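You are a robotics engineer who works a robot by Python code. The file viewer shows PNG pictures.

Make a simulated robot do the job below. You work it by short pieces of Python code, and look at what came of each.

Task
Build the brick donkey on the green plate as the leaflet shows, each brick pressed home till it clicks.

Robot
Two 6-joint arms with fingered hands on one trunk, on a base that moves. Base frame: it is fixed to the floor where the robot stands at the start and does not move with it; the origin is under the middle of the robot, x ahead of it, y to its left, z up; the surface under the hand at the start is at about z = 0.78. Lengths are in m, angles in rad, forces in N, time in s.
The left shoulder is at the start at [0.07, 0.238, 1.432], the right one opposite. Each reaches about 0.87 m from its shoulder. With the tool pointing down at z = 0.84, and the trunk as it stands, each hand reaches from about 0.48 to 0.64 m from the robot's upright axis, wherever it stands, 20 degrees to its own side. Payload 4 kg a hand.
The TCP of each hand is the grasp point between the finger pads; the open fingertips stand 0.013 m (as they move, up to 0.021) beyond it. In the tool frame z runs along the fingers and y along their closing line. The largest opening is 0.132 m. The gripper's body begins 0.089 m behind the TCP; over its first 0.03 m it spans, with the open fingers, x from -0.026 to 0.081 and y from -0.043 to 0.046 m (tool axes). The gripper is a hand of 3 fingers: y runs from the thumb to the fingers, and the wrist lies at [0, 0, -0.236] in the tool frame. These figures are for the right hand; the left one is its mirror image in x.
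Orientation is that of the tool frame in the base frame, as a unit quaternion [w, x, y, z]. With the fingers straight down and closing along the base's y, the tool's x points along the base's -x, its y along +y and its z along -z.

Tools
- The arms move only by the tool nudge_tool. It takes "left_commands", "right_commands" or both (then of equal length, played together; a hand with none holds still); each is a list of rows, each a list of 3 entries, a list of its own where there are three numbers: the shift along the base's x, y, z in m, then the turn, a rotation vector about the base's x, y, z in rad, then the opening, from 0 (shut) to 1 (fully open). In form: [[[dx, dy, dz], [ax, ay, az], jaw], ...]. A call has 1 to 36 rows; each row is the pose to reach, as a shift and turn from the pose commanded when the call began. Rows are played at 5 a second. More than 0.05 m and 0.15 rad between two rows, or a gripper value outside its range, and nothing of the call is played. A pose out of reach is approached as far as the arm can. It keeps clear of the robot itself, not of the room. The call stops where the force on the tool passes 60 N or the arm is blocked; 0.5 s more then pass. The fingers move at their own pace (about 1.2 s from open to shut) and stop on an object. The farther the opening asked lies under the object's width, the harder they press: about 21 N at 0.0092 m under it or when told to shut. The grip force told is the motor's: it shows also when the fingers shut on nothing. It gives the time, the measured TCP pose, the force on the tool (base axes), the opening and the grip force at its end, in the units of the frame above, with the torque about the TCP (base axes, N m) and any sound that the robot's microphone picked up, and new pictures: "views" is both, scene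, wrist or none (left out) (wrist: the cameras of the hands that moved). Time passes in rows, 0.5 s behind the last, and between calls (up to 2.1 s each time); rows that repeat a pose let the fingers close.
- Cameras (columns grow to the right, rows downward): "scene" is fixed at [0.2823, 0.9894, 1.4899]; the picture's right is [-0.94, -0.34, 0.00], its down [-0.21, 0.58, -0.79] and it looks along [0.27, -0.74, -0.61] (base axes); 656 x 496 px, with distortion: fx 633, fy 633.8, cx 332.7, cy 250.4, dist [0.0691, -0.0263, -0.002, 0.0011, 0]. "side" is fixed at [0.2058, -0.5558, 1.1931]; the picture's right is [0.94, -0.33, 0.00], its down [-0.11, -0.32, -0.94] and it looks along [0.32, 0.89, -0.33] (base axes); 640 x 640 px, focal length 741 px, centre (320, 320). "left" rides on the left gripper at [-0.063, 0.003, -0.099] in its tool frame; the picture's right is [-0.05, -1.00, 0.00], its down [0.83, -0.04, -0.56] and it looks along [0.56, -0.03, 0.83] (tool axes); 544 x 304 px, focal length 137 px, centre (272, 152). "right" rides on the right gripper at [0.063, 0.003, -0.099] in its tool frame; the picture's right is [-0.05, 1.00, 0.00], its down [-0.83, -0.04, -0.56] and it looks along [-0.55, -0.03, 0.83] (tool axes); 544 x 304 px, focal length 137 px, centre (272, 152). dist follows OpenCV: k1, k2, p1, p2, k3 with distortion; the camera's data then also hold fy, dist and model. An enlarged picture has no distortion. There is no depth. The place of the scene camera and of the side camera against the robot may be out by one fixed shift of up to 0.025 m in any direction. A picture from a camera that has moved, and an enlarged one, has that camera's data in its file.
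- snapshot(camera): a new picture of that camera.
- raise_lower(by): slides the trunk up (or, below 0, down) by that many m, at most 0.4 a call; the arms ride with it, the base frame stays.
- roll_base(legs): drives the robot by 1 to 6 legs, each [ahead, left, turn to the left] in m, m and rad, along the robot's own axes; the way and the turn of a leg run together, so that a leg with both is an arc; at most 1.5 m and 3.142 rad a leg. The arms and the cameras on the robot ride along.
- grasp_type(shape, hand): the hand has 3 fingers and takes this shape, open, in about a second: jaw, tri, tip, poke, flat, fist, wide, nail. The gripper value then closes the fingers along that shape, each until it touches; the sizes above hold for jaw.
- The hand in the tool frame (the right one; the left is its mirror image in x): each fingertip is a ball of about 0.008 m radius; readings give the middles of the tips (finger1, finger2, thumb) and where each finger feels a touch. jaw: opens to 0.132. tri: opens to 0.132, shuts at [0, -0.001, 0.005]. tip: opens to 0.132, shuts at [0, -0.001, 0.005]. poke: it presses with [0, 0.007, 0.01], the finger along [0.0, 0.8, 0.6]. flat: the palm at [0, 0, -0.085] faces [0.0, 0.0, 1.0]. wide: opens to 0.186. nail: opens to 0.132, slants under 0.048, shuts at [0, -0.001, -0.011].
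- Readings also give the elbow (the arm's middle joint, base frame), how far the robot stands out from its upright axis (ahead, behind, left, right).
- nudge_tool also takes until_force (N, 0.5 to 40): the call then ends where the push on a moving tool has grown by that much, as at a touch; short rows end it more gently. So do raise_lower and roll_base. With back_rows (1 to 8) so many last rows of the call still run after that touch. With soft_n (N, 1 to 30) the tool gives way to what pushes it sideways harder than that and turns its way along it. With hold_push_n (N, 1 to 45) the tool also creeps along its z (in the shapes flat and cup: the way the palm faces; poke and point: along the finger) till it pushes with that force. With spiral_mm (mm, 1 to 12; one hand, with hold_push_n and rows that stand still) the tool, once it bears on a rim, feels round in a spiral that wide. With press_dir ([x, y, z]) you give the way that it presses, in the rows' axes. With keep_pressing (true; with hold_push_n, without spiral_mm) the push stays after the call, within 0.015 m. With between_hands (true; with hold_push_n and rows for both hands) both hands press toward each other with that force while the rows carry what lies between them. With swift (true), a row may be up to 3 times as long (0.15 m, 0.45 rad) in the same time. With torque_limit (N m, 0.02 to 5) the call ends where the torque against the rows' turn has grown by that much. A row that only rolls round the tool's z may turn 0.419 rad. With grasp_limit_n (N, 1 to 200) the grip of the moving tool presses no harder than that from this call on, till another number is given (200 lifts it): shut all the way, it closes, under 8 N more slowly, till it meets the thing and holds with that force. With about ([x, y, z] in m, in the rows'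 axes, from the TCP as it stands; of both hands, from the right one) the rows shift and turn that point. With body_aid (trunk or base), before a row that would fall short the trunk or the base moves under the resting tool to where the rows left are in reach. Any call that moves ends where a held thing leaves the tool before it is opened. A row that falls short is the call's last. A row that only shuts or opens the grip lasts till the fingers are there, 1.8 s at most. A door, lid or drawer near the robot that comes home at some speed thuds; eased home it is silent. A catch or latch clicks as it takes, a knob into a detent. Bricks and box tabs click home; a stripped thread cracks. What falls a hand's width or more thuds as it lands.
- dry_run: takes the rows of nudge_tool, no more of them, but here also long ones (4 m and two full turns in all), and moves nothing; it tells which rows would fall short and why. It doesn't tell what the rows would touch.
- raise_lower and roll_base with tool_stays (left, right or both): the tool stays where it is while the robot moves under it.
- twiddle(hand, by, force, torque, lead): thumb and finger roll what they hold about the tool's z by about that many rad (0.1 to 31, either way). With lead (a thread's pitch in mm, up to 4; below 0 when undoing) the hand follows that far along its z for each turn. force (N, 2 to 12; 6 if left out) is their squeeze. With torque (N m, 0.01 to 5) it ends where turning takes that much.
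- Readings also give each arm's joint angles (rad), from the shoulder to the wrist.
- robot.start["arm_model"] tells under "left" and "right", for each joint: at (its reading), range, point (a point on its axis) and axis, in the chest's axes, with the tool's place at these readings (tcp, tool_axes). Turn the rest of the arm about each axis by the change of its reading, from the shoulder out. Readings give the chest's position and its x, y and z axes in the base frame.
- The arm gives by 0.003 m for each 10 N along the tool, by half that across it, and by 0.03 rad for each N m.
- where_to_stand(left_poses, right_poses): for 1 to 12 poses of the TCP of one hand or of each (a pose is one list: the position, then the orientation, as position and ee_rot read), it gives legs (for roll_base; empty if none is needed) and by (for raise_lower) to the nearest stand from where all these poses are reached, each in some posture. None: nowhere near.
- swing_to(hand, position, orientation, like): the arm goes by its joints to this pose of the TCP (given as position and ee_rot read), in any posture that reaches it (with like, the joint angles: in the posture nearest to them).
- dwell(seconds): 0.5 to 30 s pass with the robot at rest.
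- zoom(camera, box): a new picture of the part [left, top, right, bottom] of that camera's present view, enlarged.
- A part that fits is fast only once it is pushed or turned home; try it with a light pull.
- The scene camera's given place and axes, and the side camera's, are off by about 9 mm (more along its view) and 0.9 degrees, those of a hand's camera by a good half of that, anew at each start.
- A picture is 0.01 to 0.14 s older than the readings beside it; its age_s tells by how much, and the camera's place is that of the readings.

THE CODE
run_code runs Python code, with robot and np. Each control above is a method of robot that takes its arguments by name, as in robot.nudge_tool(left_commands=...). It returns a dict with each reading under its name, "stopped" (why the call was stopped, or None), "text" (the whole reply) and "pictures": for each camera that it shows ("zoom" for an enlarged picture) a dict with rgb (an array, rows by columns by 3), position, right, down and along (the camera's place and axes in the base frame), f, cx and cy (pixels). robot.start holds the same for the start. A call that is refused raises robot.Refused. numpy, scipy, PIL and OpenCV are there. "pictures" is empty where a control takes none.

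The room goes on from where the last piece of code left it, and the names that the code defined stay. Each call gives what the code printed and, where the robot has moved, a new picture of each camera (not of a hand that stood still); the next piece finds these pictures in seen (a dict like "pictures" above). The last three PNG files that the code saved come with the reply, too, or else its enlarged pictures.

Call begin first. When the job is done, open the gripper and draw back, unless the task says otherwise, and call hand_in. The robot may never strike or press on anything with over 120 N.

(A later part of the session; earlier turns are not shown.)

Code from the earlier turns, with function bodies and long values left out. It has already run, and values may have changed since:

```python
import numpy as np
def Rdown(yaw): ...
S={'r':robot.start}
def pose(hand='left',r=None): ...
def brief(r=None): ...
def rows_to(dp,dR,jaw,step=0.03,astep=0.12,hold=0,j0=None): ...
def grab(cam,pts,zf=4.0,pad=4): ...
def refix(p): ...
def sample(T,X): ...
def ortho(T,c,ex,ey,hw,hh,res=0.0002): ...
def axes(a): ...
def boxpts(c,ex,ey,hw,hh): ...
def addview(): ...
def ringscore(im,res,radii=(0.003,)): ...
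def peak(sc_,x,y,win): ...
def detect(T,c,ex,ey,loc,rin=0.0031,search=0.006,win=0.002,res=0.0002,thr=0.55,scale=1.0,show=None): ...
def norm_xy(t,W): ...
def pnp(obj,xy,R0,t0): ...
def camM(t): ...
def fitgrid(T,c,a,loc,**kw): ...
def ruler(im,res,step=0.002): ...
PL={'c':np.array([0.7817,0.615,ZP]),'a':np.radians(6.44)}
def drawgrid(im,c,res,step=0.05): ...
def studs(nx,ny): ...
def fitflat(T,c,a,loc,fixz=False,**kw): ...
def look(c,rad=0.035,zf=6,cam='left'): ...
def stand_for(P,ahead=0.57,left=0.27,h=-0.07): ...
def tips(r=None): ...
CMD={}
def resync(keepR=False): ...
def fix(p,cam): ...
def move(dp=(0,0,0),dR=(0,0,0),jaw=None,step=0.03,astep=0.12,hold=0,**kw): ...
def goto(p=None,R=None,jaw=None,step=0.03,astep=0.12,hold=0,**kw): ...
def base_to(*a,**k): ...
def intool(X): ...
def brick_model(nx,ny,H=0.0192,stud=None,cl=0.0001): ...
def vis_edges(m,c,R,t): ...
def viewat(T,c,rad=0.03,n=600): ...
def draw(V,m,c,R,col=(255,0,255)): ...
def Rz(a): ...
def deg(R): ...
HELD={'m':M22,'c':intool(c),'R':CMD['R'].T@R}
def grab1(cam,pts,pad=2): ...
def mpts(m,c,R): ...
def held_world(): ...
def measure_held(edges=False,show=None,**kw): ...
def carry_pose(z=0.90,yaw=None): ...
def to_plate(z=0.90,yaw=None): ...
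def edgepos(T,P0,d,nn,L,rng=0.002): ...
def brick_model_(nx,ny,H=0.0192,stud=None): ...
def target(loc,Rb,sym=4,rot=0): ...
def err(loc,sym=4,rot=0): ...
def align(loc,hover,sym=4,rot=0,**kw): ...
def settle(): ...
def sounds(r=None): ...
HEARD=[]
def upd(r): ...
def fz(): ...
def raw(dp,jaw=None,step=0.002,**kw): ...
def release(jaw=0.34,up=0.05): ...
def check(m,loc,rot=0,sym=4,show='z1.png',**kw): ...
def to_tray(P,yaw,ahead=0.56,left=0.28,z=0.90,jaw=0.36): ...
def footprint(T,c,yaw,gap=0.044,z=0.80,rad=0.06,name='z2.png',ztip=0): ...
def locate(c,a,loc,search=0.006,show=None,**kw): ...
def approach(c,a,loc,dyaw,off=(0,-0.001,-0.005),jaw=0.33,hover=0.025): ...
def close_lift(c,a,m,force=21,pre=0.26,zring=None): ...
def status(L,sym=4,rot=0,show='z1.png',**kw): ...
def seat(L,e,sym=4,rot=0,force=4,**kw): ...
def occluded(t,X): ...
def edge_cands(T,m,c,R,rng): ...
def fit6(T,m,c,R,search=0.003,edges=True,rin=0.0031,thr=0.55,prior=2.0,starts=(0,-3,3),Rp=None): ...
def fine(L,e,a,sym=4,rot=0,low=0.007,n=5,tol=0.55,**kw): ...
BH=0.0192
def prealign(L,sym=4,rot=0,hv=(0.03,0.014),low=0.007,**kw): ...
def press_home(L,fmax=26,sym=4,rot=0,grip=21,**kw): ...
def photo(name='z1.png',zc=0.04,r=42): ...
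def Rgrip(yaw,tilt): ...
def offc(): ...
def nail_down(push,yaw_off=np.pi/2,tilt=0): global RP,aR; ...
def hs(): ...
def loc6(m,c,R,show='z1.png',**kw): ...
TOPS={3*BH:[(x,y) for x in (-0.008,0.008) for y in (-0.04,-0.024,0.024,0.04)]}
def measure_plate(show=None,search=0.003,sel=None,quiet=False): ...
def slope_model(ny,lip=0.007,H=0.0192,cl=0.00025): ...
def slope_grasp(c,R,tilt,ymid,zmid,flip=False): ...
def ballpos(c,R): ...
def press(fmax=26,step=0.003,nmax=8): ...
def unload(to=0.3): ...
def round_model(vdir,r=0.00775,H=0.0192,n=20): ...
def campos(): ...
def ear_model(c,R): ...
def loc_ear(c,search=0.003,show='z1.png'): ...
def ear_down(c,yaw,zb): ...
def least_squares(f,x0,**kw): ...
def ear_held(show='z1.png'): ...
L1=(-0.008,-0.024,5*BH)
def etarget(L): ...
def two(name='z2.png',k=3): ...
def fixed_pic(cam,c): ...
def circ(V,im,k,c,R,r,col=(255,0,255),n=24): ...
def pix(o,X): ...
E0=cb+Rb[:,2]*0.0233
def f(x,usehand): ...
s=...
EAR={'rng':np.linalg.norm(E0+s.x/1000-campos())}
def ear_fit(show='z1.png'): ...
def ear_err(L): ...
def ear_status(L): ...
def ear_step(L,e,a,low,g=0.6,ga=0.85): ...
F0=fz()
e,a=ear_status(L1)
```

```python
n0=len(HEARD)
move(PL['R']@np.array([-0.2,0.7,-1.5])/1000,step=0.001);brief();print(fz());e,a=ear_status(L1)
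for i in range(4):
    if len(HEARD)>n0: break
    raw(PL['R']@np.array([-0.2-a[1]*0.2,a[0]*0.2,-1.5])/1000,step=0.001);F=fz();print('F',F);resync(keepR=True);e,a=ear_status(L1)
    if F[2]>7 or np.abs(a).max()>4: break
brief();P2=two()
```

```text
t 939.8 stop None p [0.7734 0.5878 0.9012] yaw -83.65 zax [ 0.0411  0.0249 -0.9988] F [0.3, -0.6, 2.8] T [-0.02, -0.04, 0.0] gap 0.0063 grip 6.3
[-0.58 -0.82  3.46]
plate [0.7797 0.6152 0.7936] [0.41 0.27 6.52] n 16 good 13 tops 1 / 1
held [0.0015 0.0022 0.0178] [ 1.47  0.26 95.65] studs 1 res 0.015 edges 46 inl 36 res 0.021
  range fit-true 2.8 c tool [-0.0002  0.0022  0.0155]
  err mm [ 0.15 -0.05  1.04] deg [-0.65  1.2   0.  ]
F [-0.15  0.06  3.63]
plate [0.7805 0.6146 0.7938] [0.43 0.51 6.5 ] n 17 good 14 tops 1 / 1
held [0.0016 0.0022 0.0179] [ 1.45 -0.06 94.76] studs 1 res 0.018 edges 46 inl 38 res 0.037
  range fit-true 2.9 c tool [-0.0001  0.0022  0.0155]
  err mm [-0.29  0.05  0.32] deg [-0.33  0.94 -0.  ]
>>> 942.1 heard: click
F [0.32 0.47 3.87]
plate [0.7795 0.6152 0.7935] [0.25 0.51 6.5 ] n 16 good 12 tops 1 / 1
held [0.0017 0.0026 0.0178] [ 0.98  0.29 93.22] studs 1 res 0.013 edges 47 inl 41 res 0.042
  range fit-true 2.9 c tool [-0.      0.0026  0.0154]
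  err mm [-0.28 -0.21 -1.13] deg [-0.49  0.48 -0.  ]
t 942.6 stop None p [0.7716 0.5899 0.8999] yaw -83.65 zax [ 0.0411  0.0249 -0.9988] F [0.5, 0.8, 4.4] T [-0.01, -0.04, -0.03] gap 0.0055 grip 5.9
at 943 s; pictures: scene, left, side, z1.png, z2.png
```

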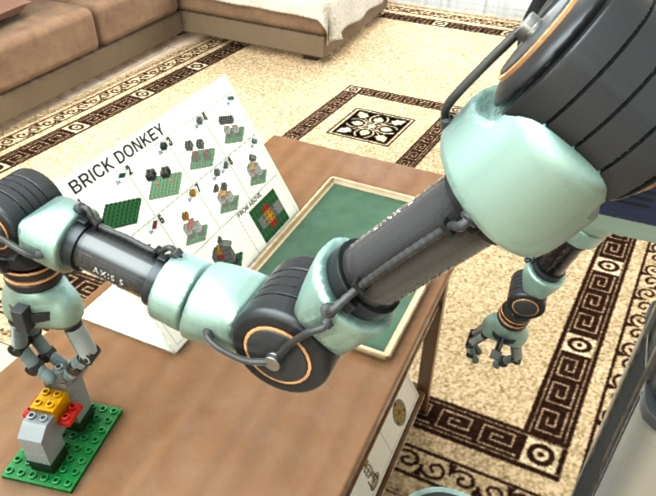

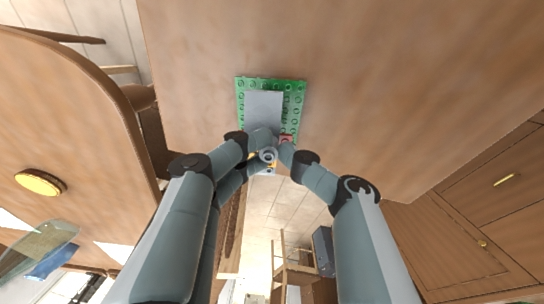

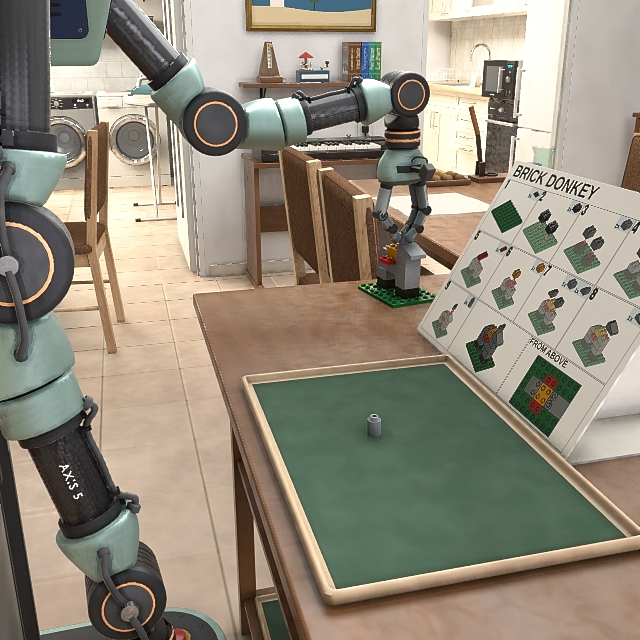

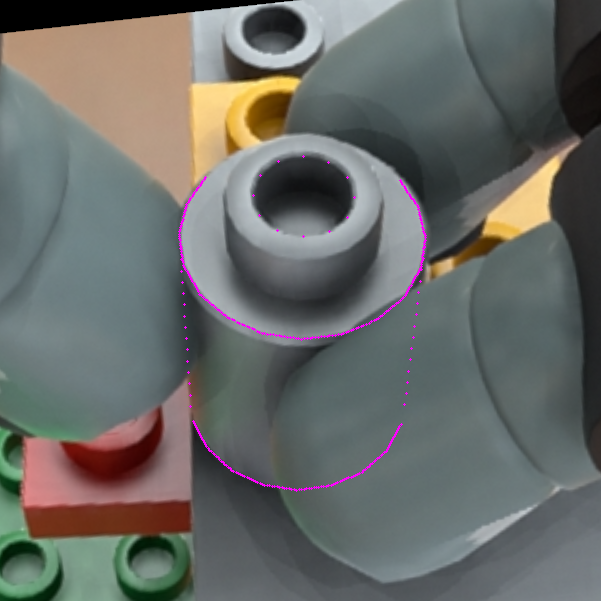

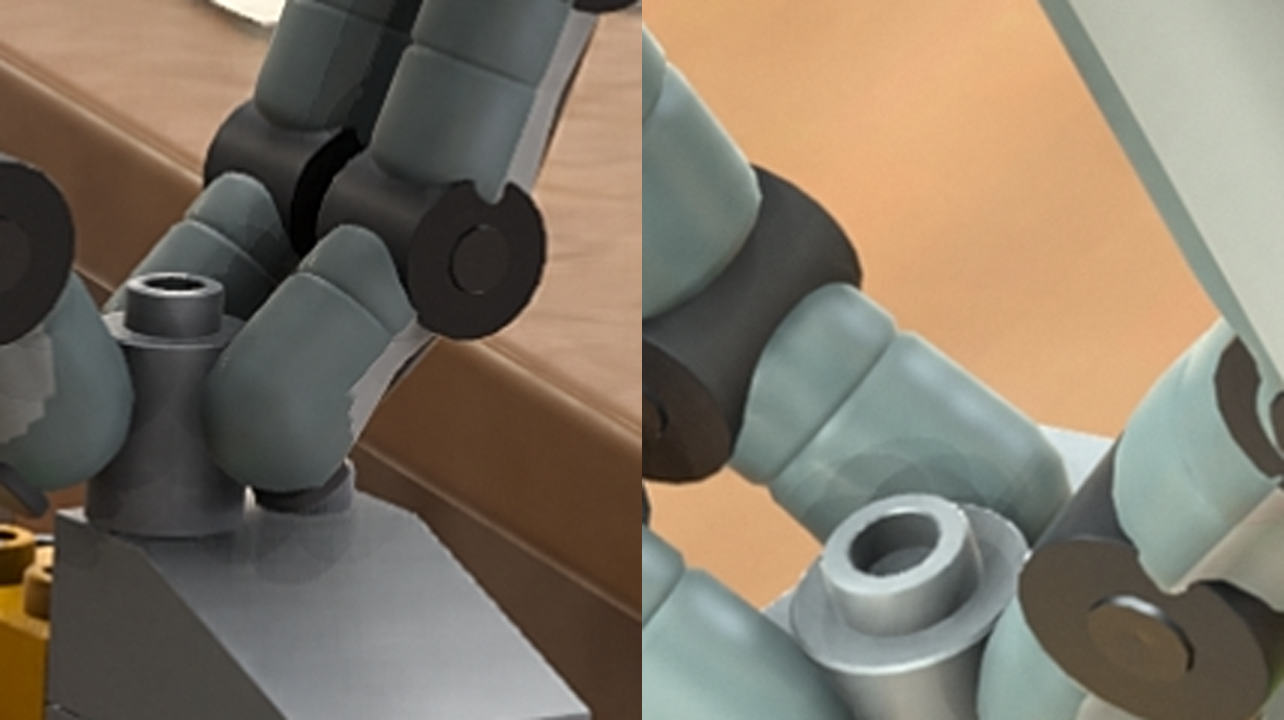

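```python
raw((-0.0002,-0.0002,-0.001),step=0.001);print(fz());resync(keepR=True);e,a=ear_status(L1);print(S['r']['left_fingertips'])
for l in S['r']['text'].split('\n'):
    if 'touch' in l: print(l)
release(jaw=0.22,up=0.045);brief()
TOPS[5*BH]=[(0.008,-0.024)]
measure_plate(search=0.004)
P2=two();photo('z3.png',zc=0.06)
```

```text
[0.09 0.06 5.82]
plate [0.7794 0.6152 0.7937] [0.44 0.6  6.49] n 17 good 14 tops 1 / 1
held [0.0016 0.0026 0.0174] [ 0.99  0.38 93.33] studs 1 res 0.007 edges 48 inl 40 res 0.027
  range fit-true 2.6 c tool [0.0001 0.0026 0.0153]
  err mm [-0.29  0.16 -1.32] deg [-0.76  0.41 -0.  ]
[[-0.0115, 0.0094, 0.0055], [0.0123, 0.0111, 0.0053], [0.0006, -0.0116, 0.0042]]
left_touch: [[-0.0068, 0.0069, 0.0085], [0.006, 0.0075, 0.0042], [-0.0001, -0.004, 0.0041]]
unloaded [ 0.8  -0.41  0.57]
t 947.4 stop None p [0.7711 0.5904 0.9   ] yaw -83.73 zax [ 0.0411  0.0249 -0.9988] F [-0.1, 0.3, 0.3] T [-0.05, 0.01, 0.05] gap 0.0304 grip 0.1
t 949.4 stop None p [0.7713 0.5886 0.9455] yaw -83.65 zax [ 0.0368  0.0261 -0.999 ] F [0.5, -0.4, -0.4] T [0.0, 0.02, 0.01] gap 0.0304 grip 0.2
plate [0.7798 0.6147 0.7941] [-0.06  0.36  6.4 ] n 23 good 17 tops 7 / 8
at 949 s; pictures: scene, left, side, z1.png, z2.png, z3.png
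```

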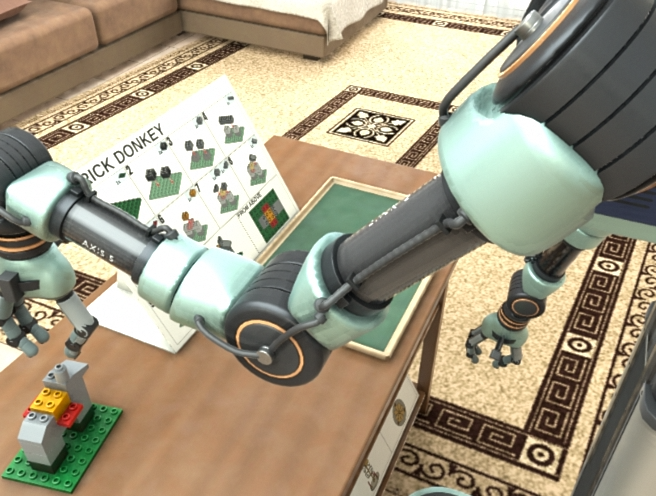

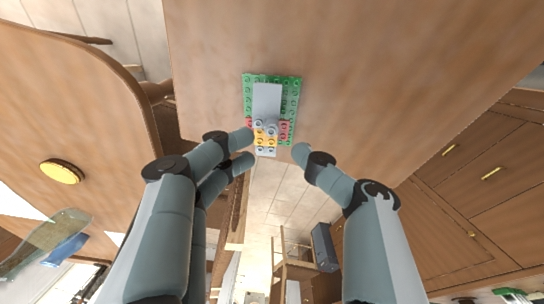

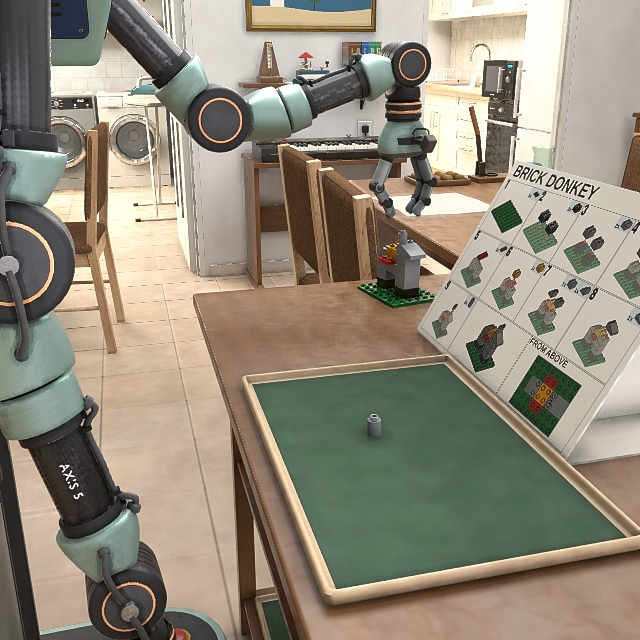

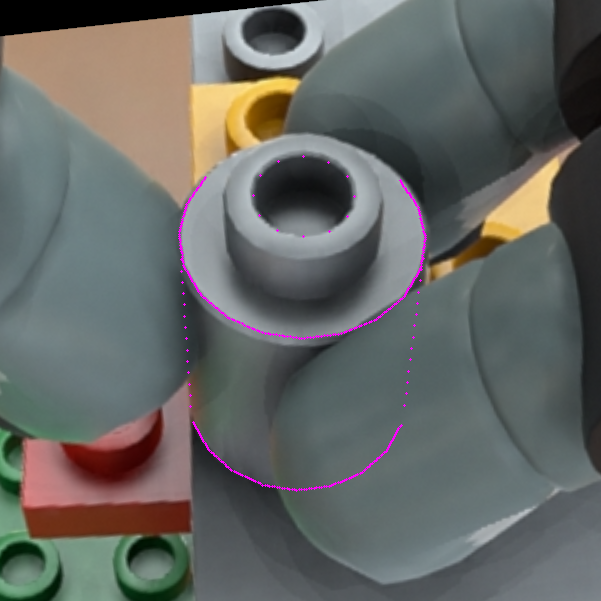

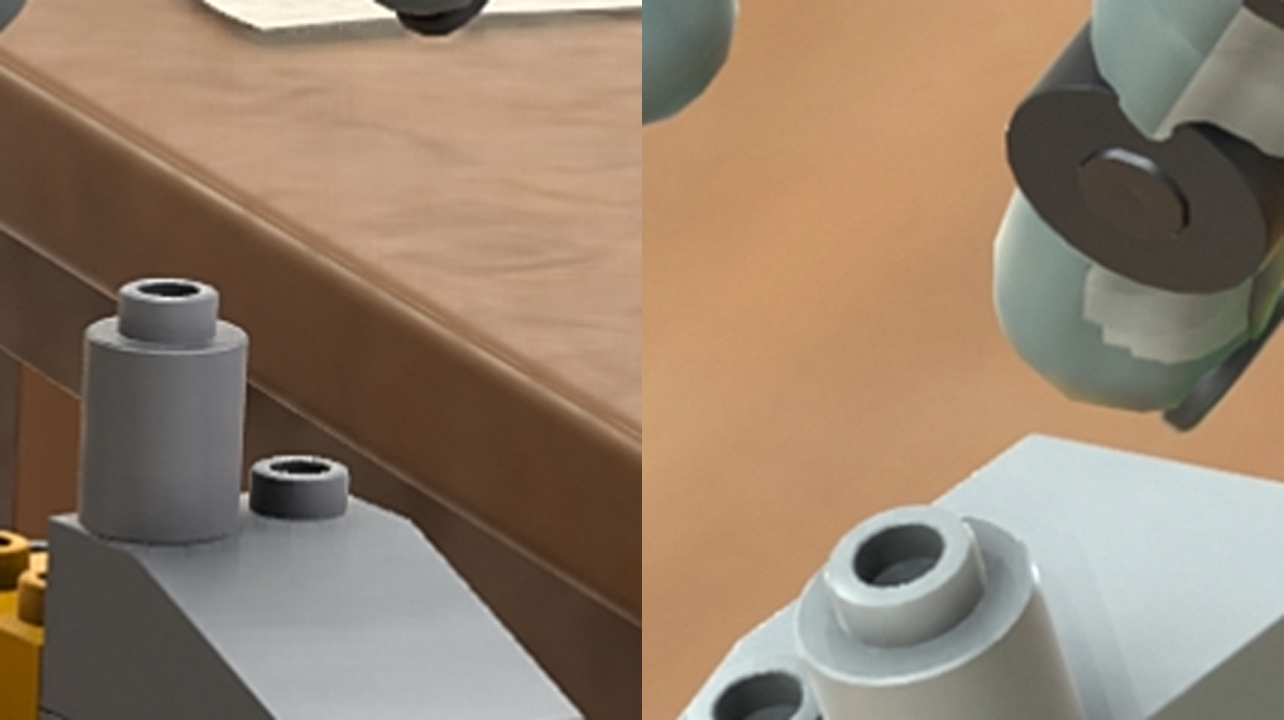

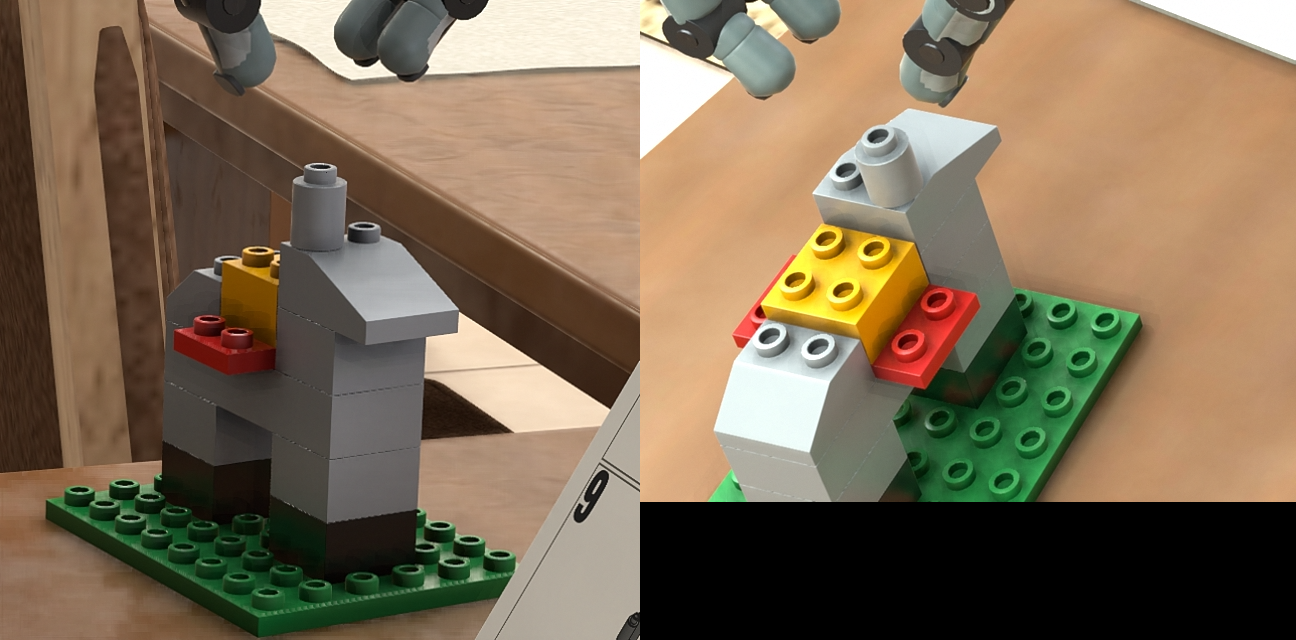

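```python
TOPS[6*BH]=[(-0.008,-0.024)]
move((0,0,0.012));
P=np.array([0.524,0.137,0.789])
to_tray(P,np.radians(-110),ahead=0.56,left=0.27,z=0.955,jaw=0.2);brief()
upd(robot.raise_lower(by=-0.02));settle();resync()
goto([P[0],P[1],0.86],Rdown(np.radians(-110)));settle();resync();brief()
print(S['r']['robot x, y, heading'])
c=loc_ear(P,0.012)
```

```text
base [-0.003, 0.3697, -0.058] None
base [-0.0526, -0.0911, -0.061] None
t 957.6 stop None p [0.5164 0.1614 0.9563] yaw -109.79 zax [ 0.0012 -0.0016 -1.    ] F [-0.8, -0.2, 0.3] T [-0.02, 0.0, 0.01] gap 0.0253 grip 0.0
t 961.3 stop None p [0.5252 0.1328 0.8582] yaw -109.79 zax [ 0.0012 -0.0016 -1.    ] F [1.0, 0.5, 0.0] T [0.01, -0.01, -0.02] gap 0.0253 grip 0.2
[-0.0526, -0.0911, -0.061]
ear [0.5248 0.1359 0.7891] [ 0.51 -0.06 -0.25] in tool [ 0.0023 -0.0021  0.0692] studs 1 res 0.084 edges 88 inl 87 res 0.047
at 962 s; pictures: scene, right, left, side, z1.png
```

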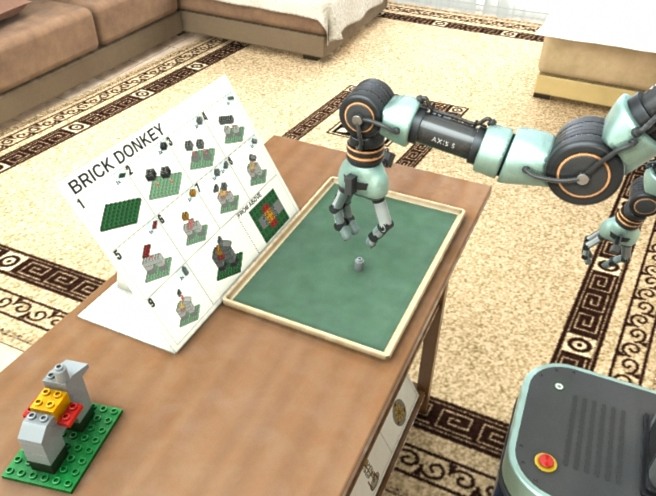

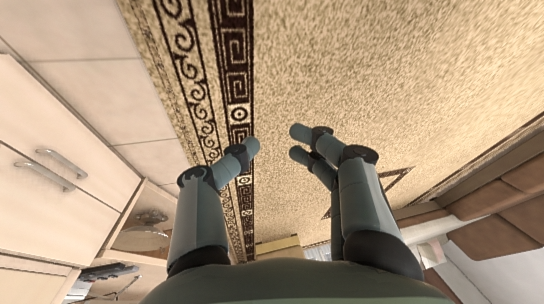

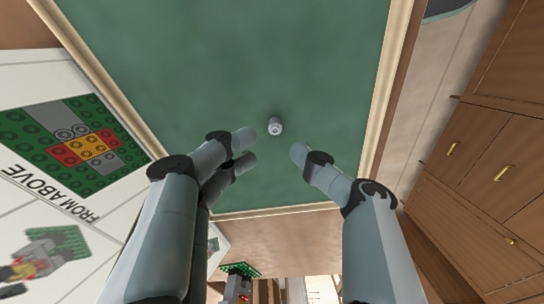

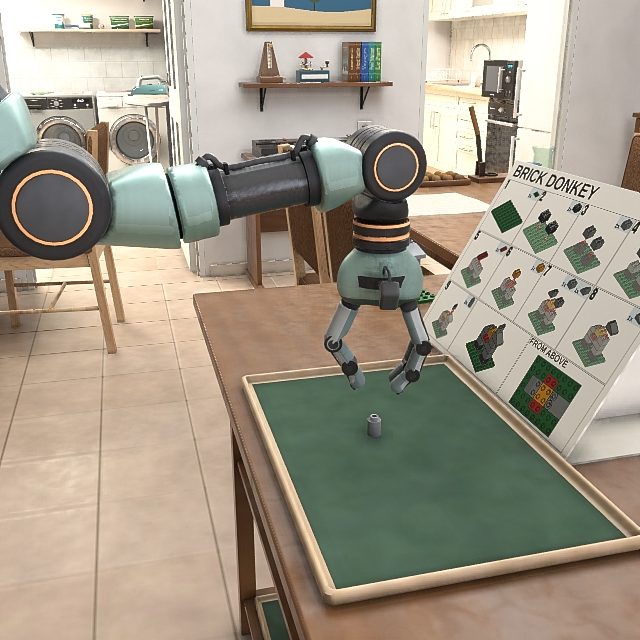

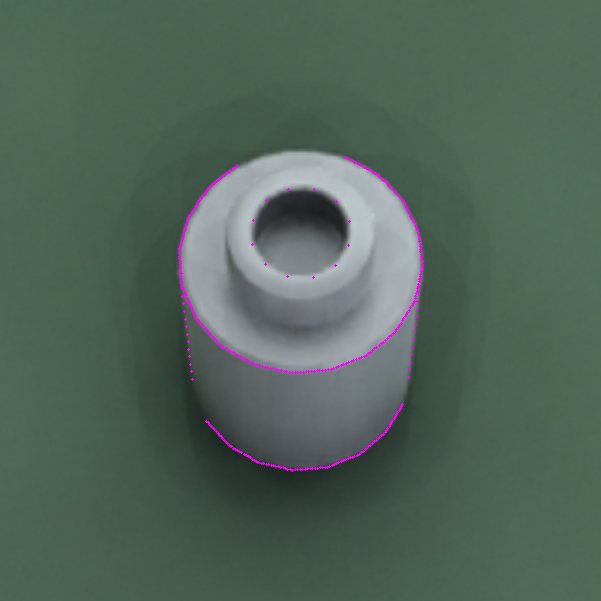

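```python
c=ear_down(c,np.radians(-110),0.0148)
```

```text
ear [0.5231 0.1354 0.7891] [ 0.63 -0.09  0.25] in tool [-0.001   0.0014  0.038 ] studs 1 res 0.090 edges 88 inl 84 res 0.045
ear [0.5243 0.1347 0.7882] [-0.  0.  0.] in tool [-0.0003  0.0041  0.0288] studs 1 res 0.005 edges 88 inl 61 res 0.100
ear [0.5235 0.1349 0.7876] [-0.88  0.26 -0.02] in tool [-0.0001  0.002   0.0166] studs 1 res 0.070 edges 82 inl 70 res 0.056
ear [0.5233 0.1344 0.7884] [ 0.86 -0.13 -0.08] in tool [-0.0006  0.0026  0.0154] studs 1 res 0.104 edges 82 inl 82 res 0.047
ear [0.5237 0.1341 0.788 ] [-0.79  0.34 -0.12] in tool [-0.0004  0.0032  0.0163] studs 1 res 0.083 edges 82 inl 69 res 0.049
ear [0.5239 0.1341 0.7888] [ 0.85 -0.12 -0.1 ] in tool [-0.      0.0031  0.0153] studs 1 res 0.106 edges 82 inl 80 res 0.035
t 969.4 stop None p [0.5217 0.138  0.8048] yaw -110.20 zax [ 0.  0. -1.] F [-0.2, -0.1, -0.3] T [0.0, -0.03, 0.05] gap 0.0253 grip 0.0
   tip in part frame [ 12.6 -17.6  13.5]
   tip in part frame [21.   5.1 12.6]
   tip in part frame [-24.    9.2  14.9]
at 969 s; pictures: scene, left, side, z1.png
```

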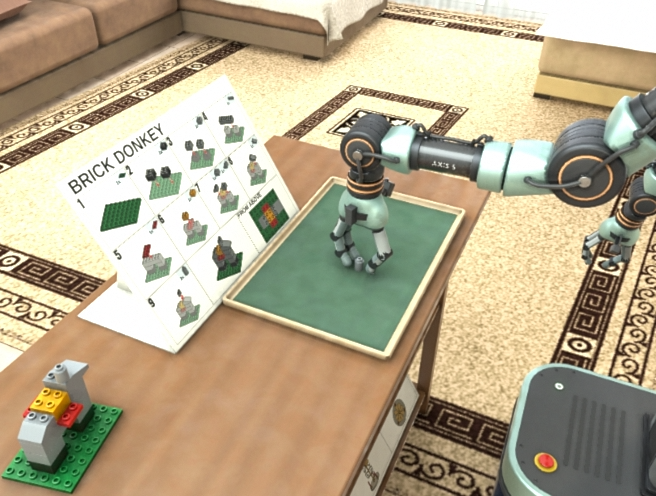

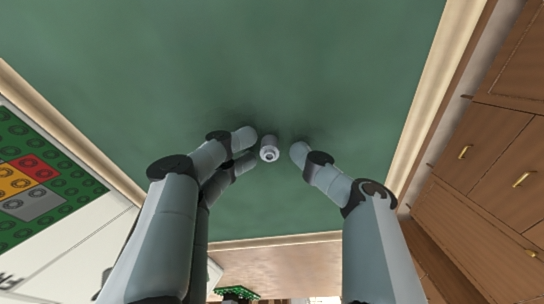

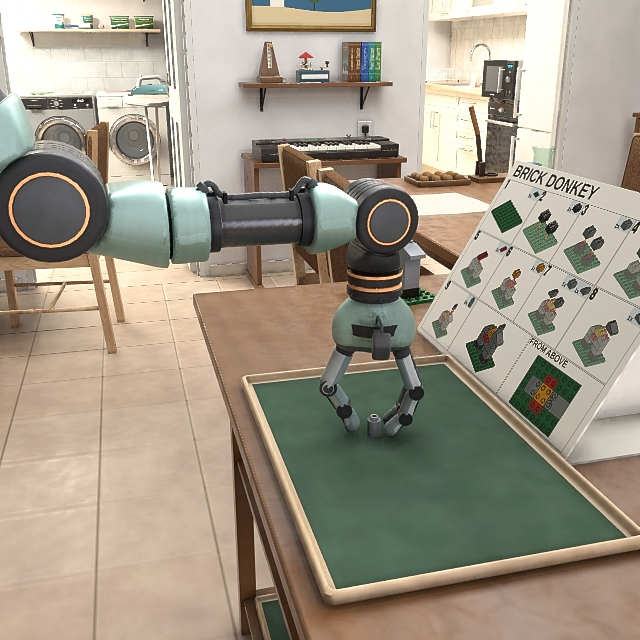

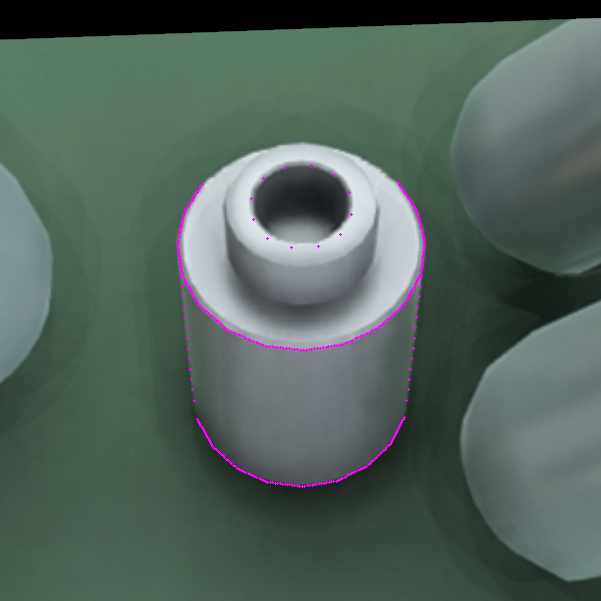

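```python
move((0,0,0.0006));c=loc_ear(c)
move(jaw=0.13,hold=1,grasp_limit_n=5);move(jaw=0,hold=5);brief()
HELD.update(m=ear_model(c,np.eye(3)),c=intool(c),R=CMD['R'].T.copy())
EAR={'rng':np.linalg.norm(c+[0,0,0.0233]-campos())};print(EAR,HELD['c'])
print(S['r']['left_fingertips'],S['r'].get('left_touch'))
ear_fit()
move((0,0,0.008),step=0.003);settle();brief();ear_fit()
print(S['r']['left_fingertips'],S['r'].get('left_touch'))
```

```text
ear [0.5239 0.1341 0.7894] [ 0.91 -0.12 -0.1 ] in tool [-0.      0.0031  0.0153] studs 1 res 0.114 edges 82 inl 81 res 0.046
t 973.5 stop None p [0.5217 0.138  0.8048] yaw -110.20 zax [ 0.  0. -1.] F [1.0, -0.1, 0.4] T [-0.05, 0.01, -0.02] gap 0.006 grip 5.1
{'rng': np.float64(0.10491265566942322)} [-0.      0.0031  0.0153]
[[-0.0119, 0.0093, 0.0056], [0.0119, 0.0122, 0.0049], [0.0002, -0.0119, 0.0035]] [[-0.007, 0.0067, 0.0054], [0.0076, 0.0076, 0.0051], [-0.0003, -0.0047, 0.0043]]
held [0.0011 0.0023 0.0167] [-2.52  3.1  -0.52] studs 1 res 0.039 edges 51 inl 44 res 0.037
  range fit-true 2.7 c tool [-0.0004  0.0023  0.0145]
t 975.1 stop None p [0.5212 0.1378 0.813 ] yaw -110.20 zax [ 0.  0. -1.] F [-0.3, -0.2, -0.7] T [-0.02, -0.01, -0.02] gap 0.0061 grip 4.8
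held [0.0016 0.0022 0.0171] [-1.3   2.81  1.18] studs 1 res 0.037 edges 52 inl 45 res 0.041
  range fit-true 3.0 c tool [-0.0002  0.0023  0.0147]
[[-0.0119, 0.0093, 0.0056], [0.0119, 0.0122, 0.0049], [0.0002, -0.0119, 0.0035]] [[-0.0064, 0.0066, 0.0045], [0.0071, 0.0068, 0.005], [0.0002, -0.0051, 0.0038]]
at 975 s; pictures: scene, left, side, z1.png
```

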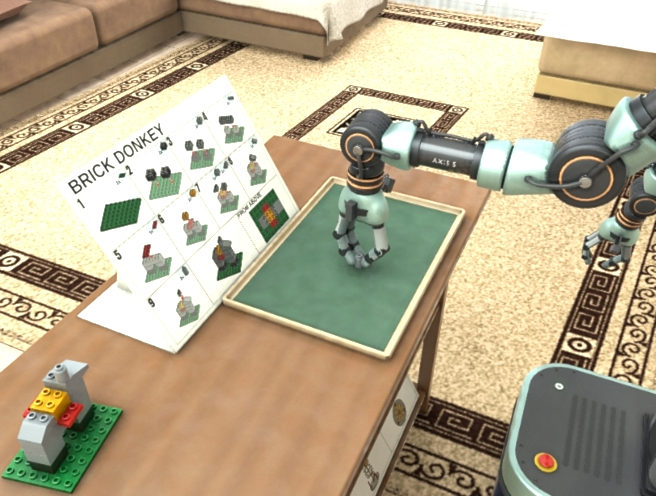

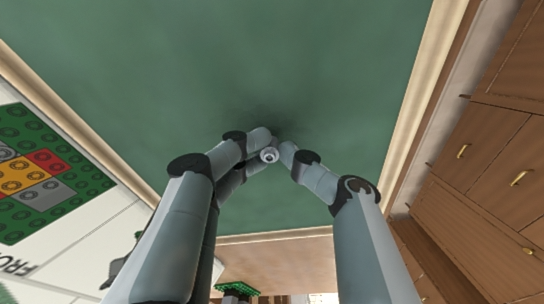

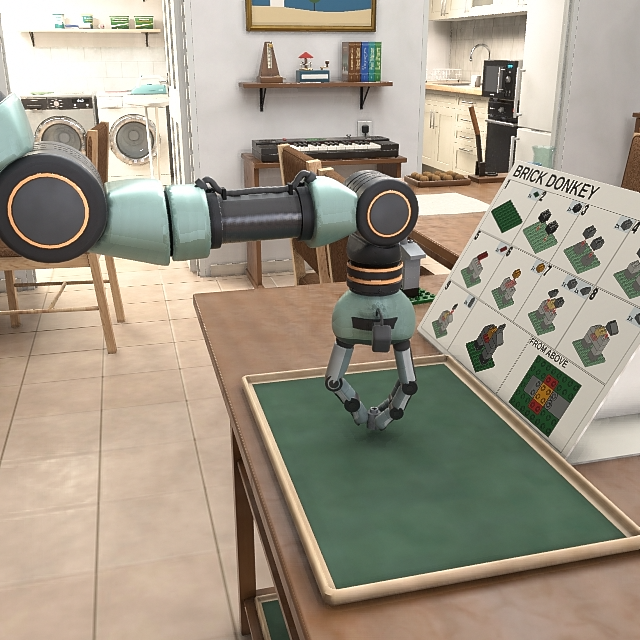

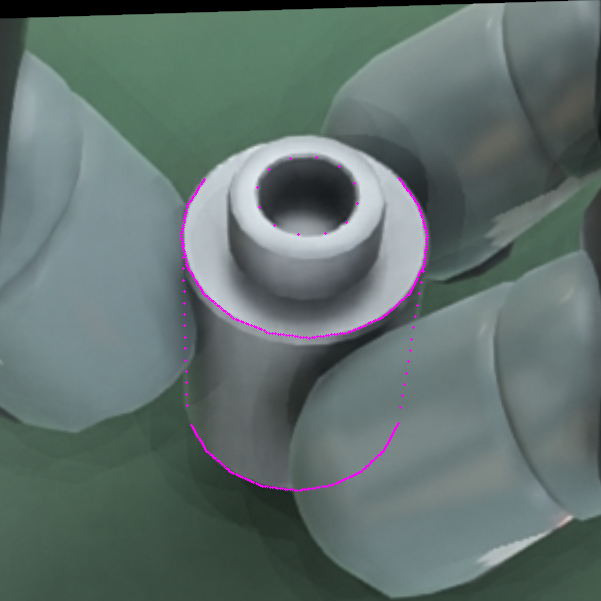

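```python
move((0,0,0.03),step=0.01);move((0,0,0.05),step=0.02)
upd(robot.raise_lower(by=0.03));settle();resync()
to_plate(0.965,PL['a']-np.pi/2);brief()
measure_plate(search=0.008)
yaw2=PL['a']+np.pi-np.radians(204)
goto(R=Rdown(yaw2),astep=0.08);settle();resync();brief()
L2=(0.008,-0.024,5*BH)
ear_fit()
goto(etarget(L2)+[0,0,0.045]-CMD['R']@HELD['c'],step=0.015);settle();resync();brief();print(S['r']['left_joints'] if 'left_joints' in S['r'] else [k for k in S['r'] if 'joint' in k])
measure_plate(search=0.005);ear_fit();e,a=ear_err(L2)
P2=two()
```

```text
base [0.0537, 0.3679, -0.061] None
base [0.1654, 0.371, -0.064] None
t 986.5 stop None p [0.7451 0.6105 0.9625] yaw -83.52 zax [-0.0073  0.0038 -1.    ] F [-0.1, -0.5, -0.2] T [-0.02, -0.04, -0.01] gap 0.006 grip 2.8
plate [0.7804 0.6148 0.7944] [-0.07  0.25  6.46] n 20 good 16 tops 5 / 7
!! off command [-0.0042  0.0012  0.0039] [ 0.0023  0.0017 -0.0031]
t 991.3 stop None p [0.7415 0.6117 0.9663] yaw -17.72 zax [-0.0017  0.0023 -1.    ] F [0.1, 0.7, 0.1] T [-0.01, -0.03, 0.0] gap 0.006 grip 3.5
held [0.0024 0.0022 0.0181] [-0.43  1.4  94.25] studs 1 res 0.041 edges 41 inl 30 res 0.035
  range fit-true 3.9 c tool [0.0001 0.0022 0.0149]
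t 993.1 stop None p [0.7907 0.5889 0.9448] yaw -17.72 zax [-0.0017  0.0023 -1.    ] F [-0.2, -0.7, -0.6] T [0.02, 0.0, -0.03] gap 0.006 grip 3.2
['left_joint angles', 'right_joint angles']
plate [0.7798 0.6146 0.7938] [0.12 0.22 6.36] n 19 good 17 tops 3 / 3
held [0.0025 0.0022 0.0182] [-0.28  1.47 96.2 ] studs 1 res 0.029 edges 41 inl 33 res 0.042
  range fit-true 4.1 c tool [0.0001 0.0022 0.0149]
  err mm [ 0.13 -0.5  44.93] deg [-1.59 -0.5   0.  ]
at 993 s; pictures: scene, right, left, side, z1.png, z2.png
```

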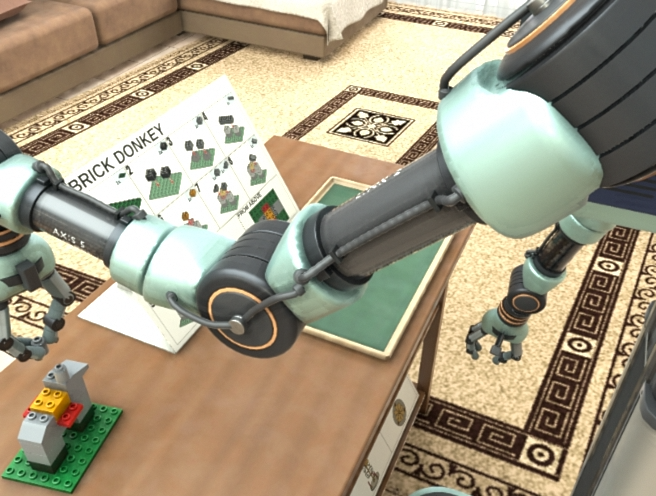

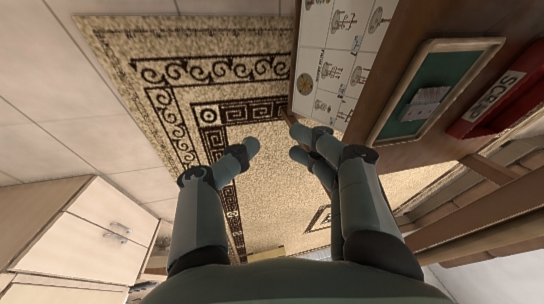

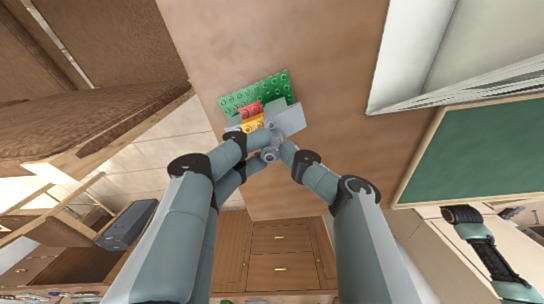

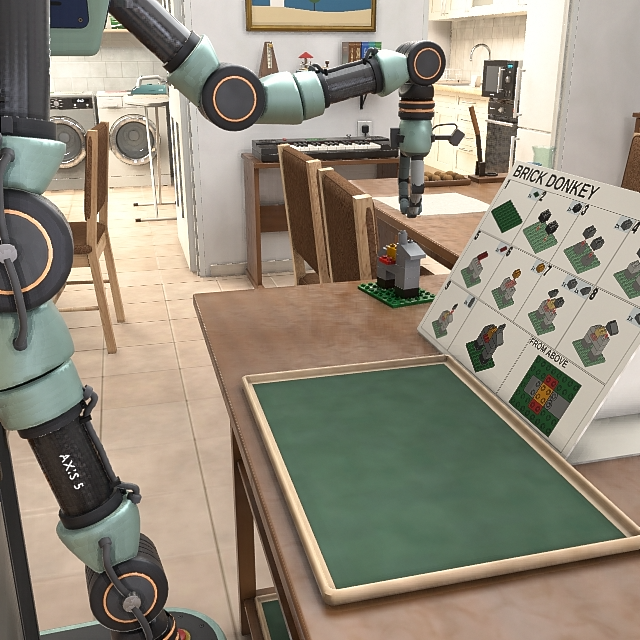

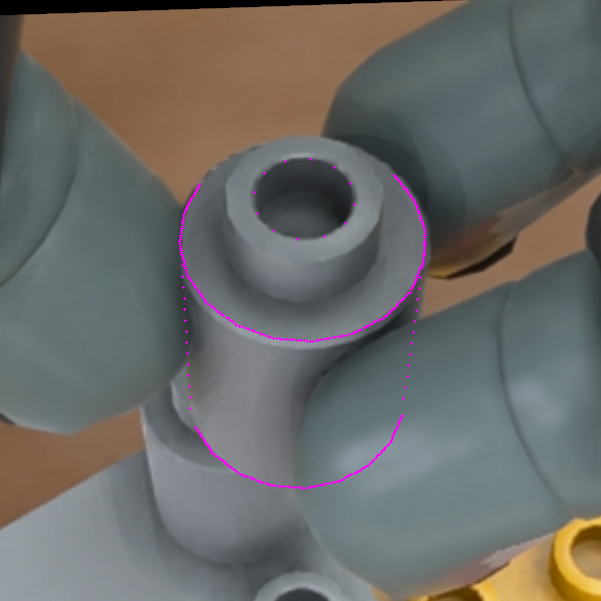

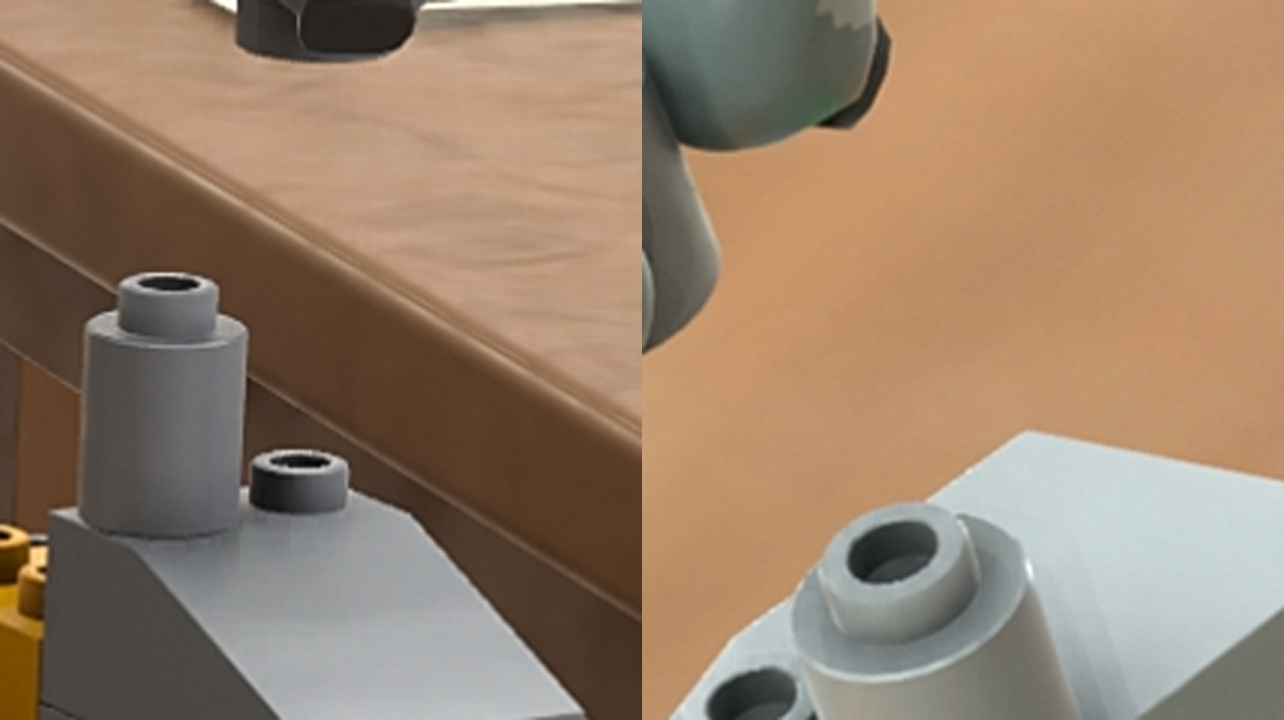

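```python
o=np.array([1.2,0,0])
e,a=ear_step(L2,e-o,a,0.026,0.9)
e,a=ear_step(L2,e-o,a,0.022,0.6)
print(fz());P2=two()
```

```text
plate [0.7788 0.6146 0.7951] [0.29 0.38 6.34] n 19 good 18 tops 2 / 2
held [0.0023 0.0022 0.0177] [-0.06  0.02 95.2 ] studs 1 res 0.050 edges 42 inl 34 res 0.050
  range fit-true 3.5 c tool [0.0002 0.0022 0.0149]
  err mm [ 1.71  0.28 24.79] deg [-0.31 -0.44 -0.  ]
plate [0.7787 0.6141 0.7952] [0.25 0.37 6.37] n 19 good 19 tops 2 / 2
held [0.0021 0.0022 0.0173] [ 0.02 -0.07 95.13] studs 1 res 0.055 edges 44 inl 36 res 0.051
  range fit-true 3.0 c tool [0.0003 0.0022 0.0148]
  err mm [ 1.47  0.55 21.91] deg [-0.18 -0.35  0.  ]
[ 0.06 -0.27 -0.23]
at 996 s; pictures: scene, left, side, z1.png, z2.png
```

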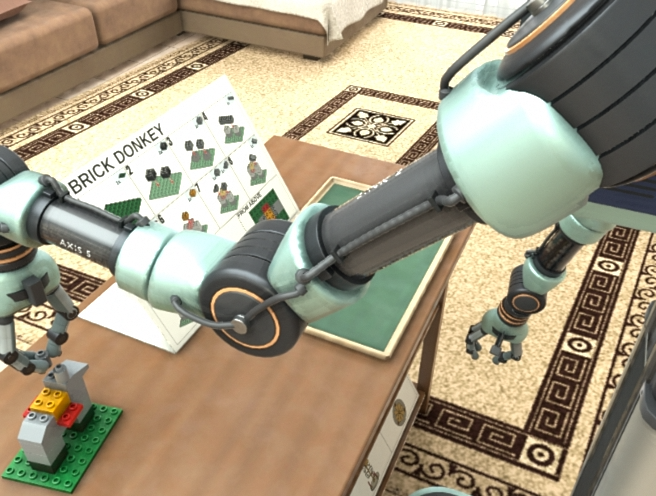

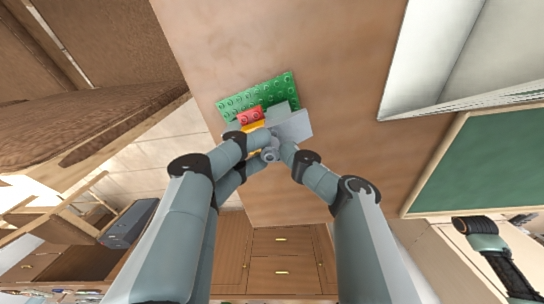

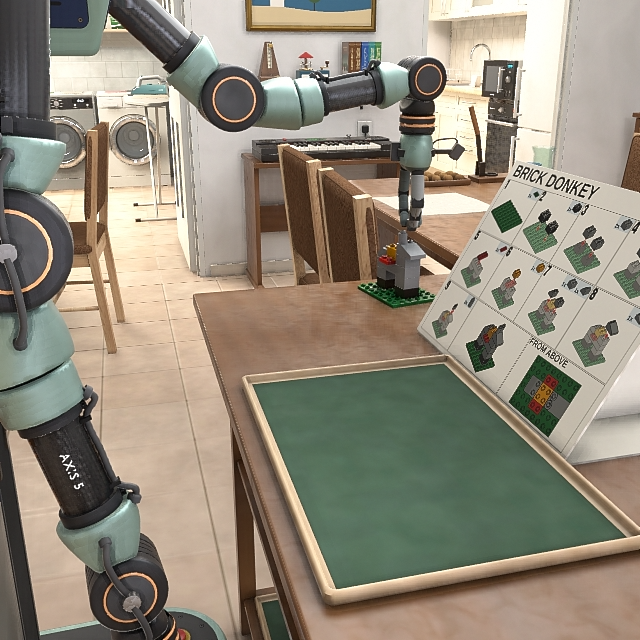

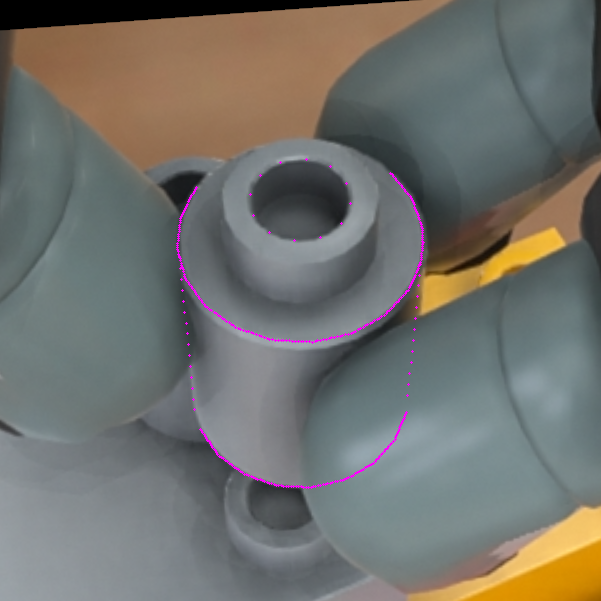

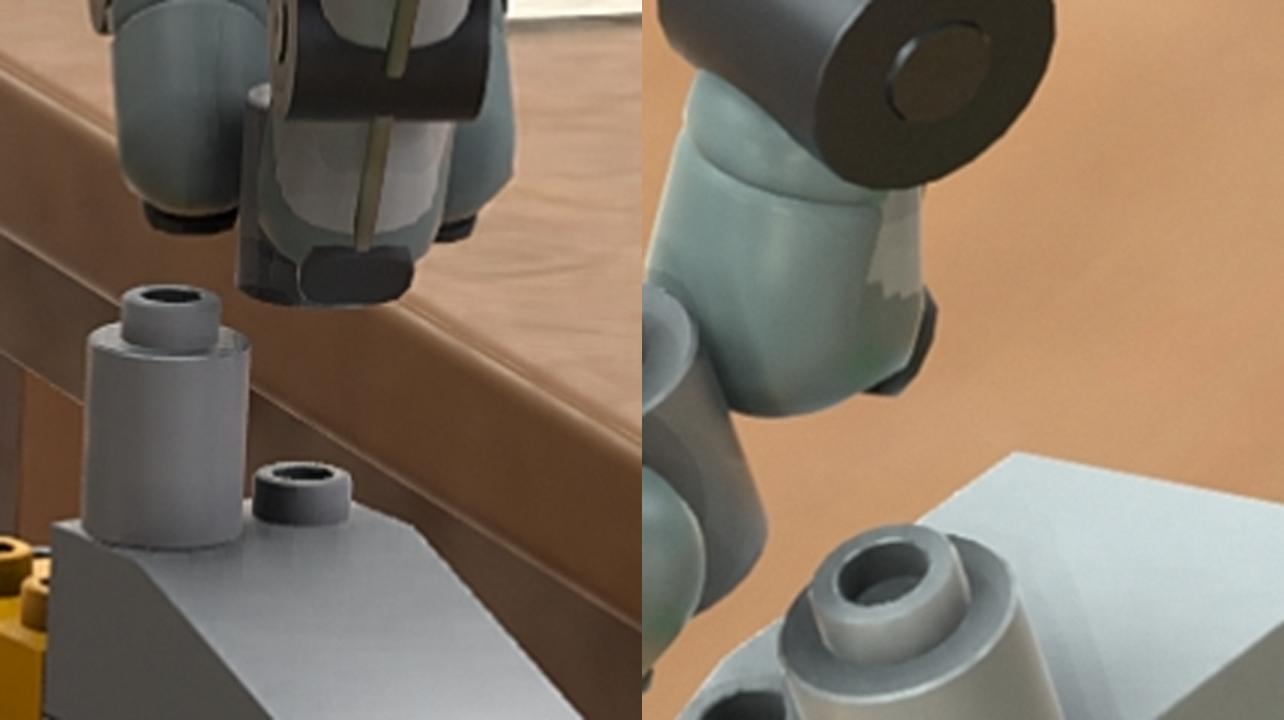

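```python
e,a=ear_step(L2,e-[1.1,0,0],a,0.015,0.6);F=fz();print(F)
if abs(F[2])<1:
    e,a=ear_step(L2,e-[0.6,0,0],a,0.010,0.6);F=fz();print(F)
if abs(F[2])<1:
    e,a=ear_step(L2,e-[0.3,0,0],a,0.0065,0.6);F=fz();print(F)
print(S['r']['left_fingertips'],S['r'].get('left_touch'))
P2=two()
```

```text
plate [0.7788 0.6151 0.7945] [0.28 0.35 6.35] n 19 good 19 tops 2 / 2
held [0.0025 0.0021 0.018 ] [ 0.12  0.19 95.01] studs 1 res 0.033 edges 43 inl 34 res 0.044
  range fit-true 3.9 c tool [0.0002 0.0021 0.0149]
  err mm [ 1.11 -0.79 15.66] deg [-0.47 -0.22  0.  ]
[-0.2   0.28 -0.06]
plate [0.7788 0.6147 0.7946] [0.3  0.34 6.35] n 20 good 19 tops 2 / 3
held [0.0022 0.0021 0.0173] [ 0.13 -0.04 94.18] studs 1 res 0.051 edges 43 inl 36 res 0.048
  range fit-true 3.1 c tool [0.0003 0.0022 0.0148]
  err mm [ 0.86  0.18 10.02] deg [-0.26 -0.21  0.  ]
[0.   0.19 0.24]
plate [0.7796 0.6149 0.7948] [0.3  0.37 6.37] n 21 good 20 tops 2 / 3
held [0.0018 0.0023 0.0168] [-0.04  0.92 95.51] studs 1 res 0.091 edges 50 inl 41 res 0.046
  range fit-true 2.6 c tool [0.0003 0.0024 0.0147]
  err mm [-0.24  0.11  6.38] deg [-1.22 -0.4  -0.  ]
[-0.31 -0.13 -0.29]
[[-0.0119, 0.0093, 0.0056], [0.0119, 0.0118, 0.0049], [0.0002, -0.0119, 0.0035]] [[-0.007, 0.0067, 0.0052], [0.0068, 0.0071, 0.0052], [-0.0002, -0.0055, 0.0035]]
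at 1001 s; pictures: scene, left, side, z1.png, z2.png
```

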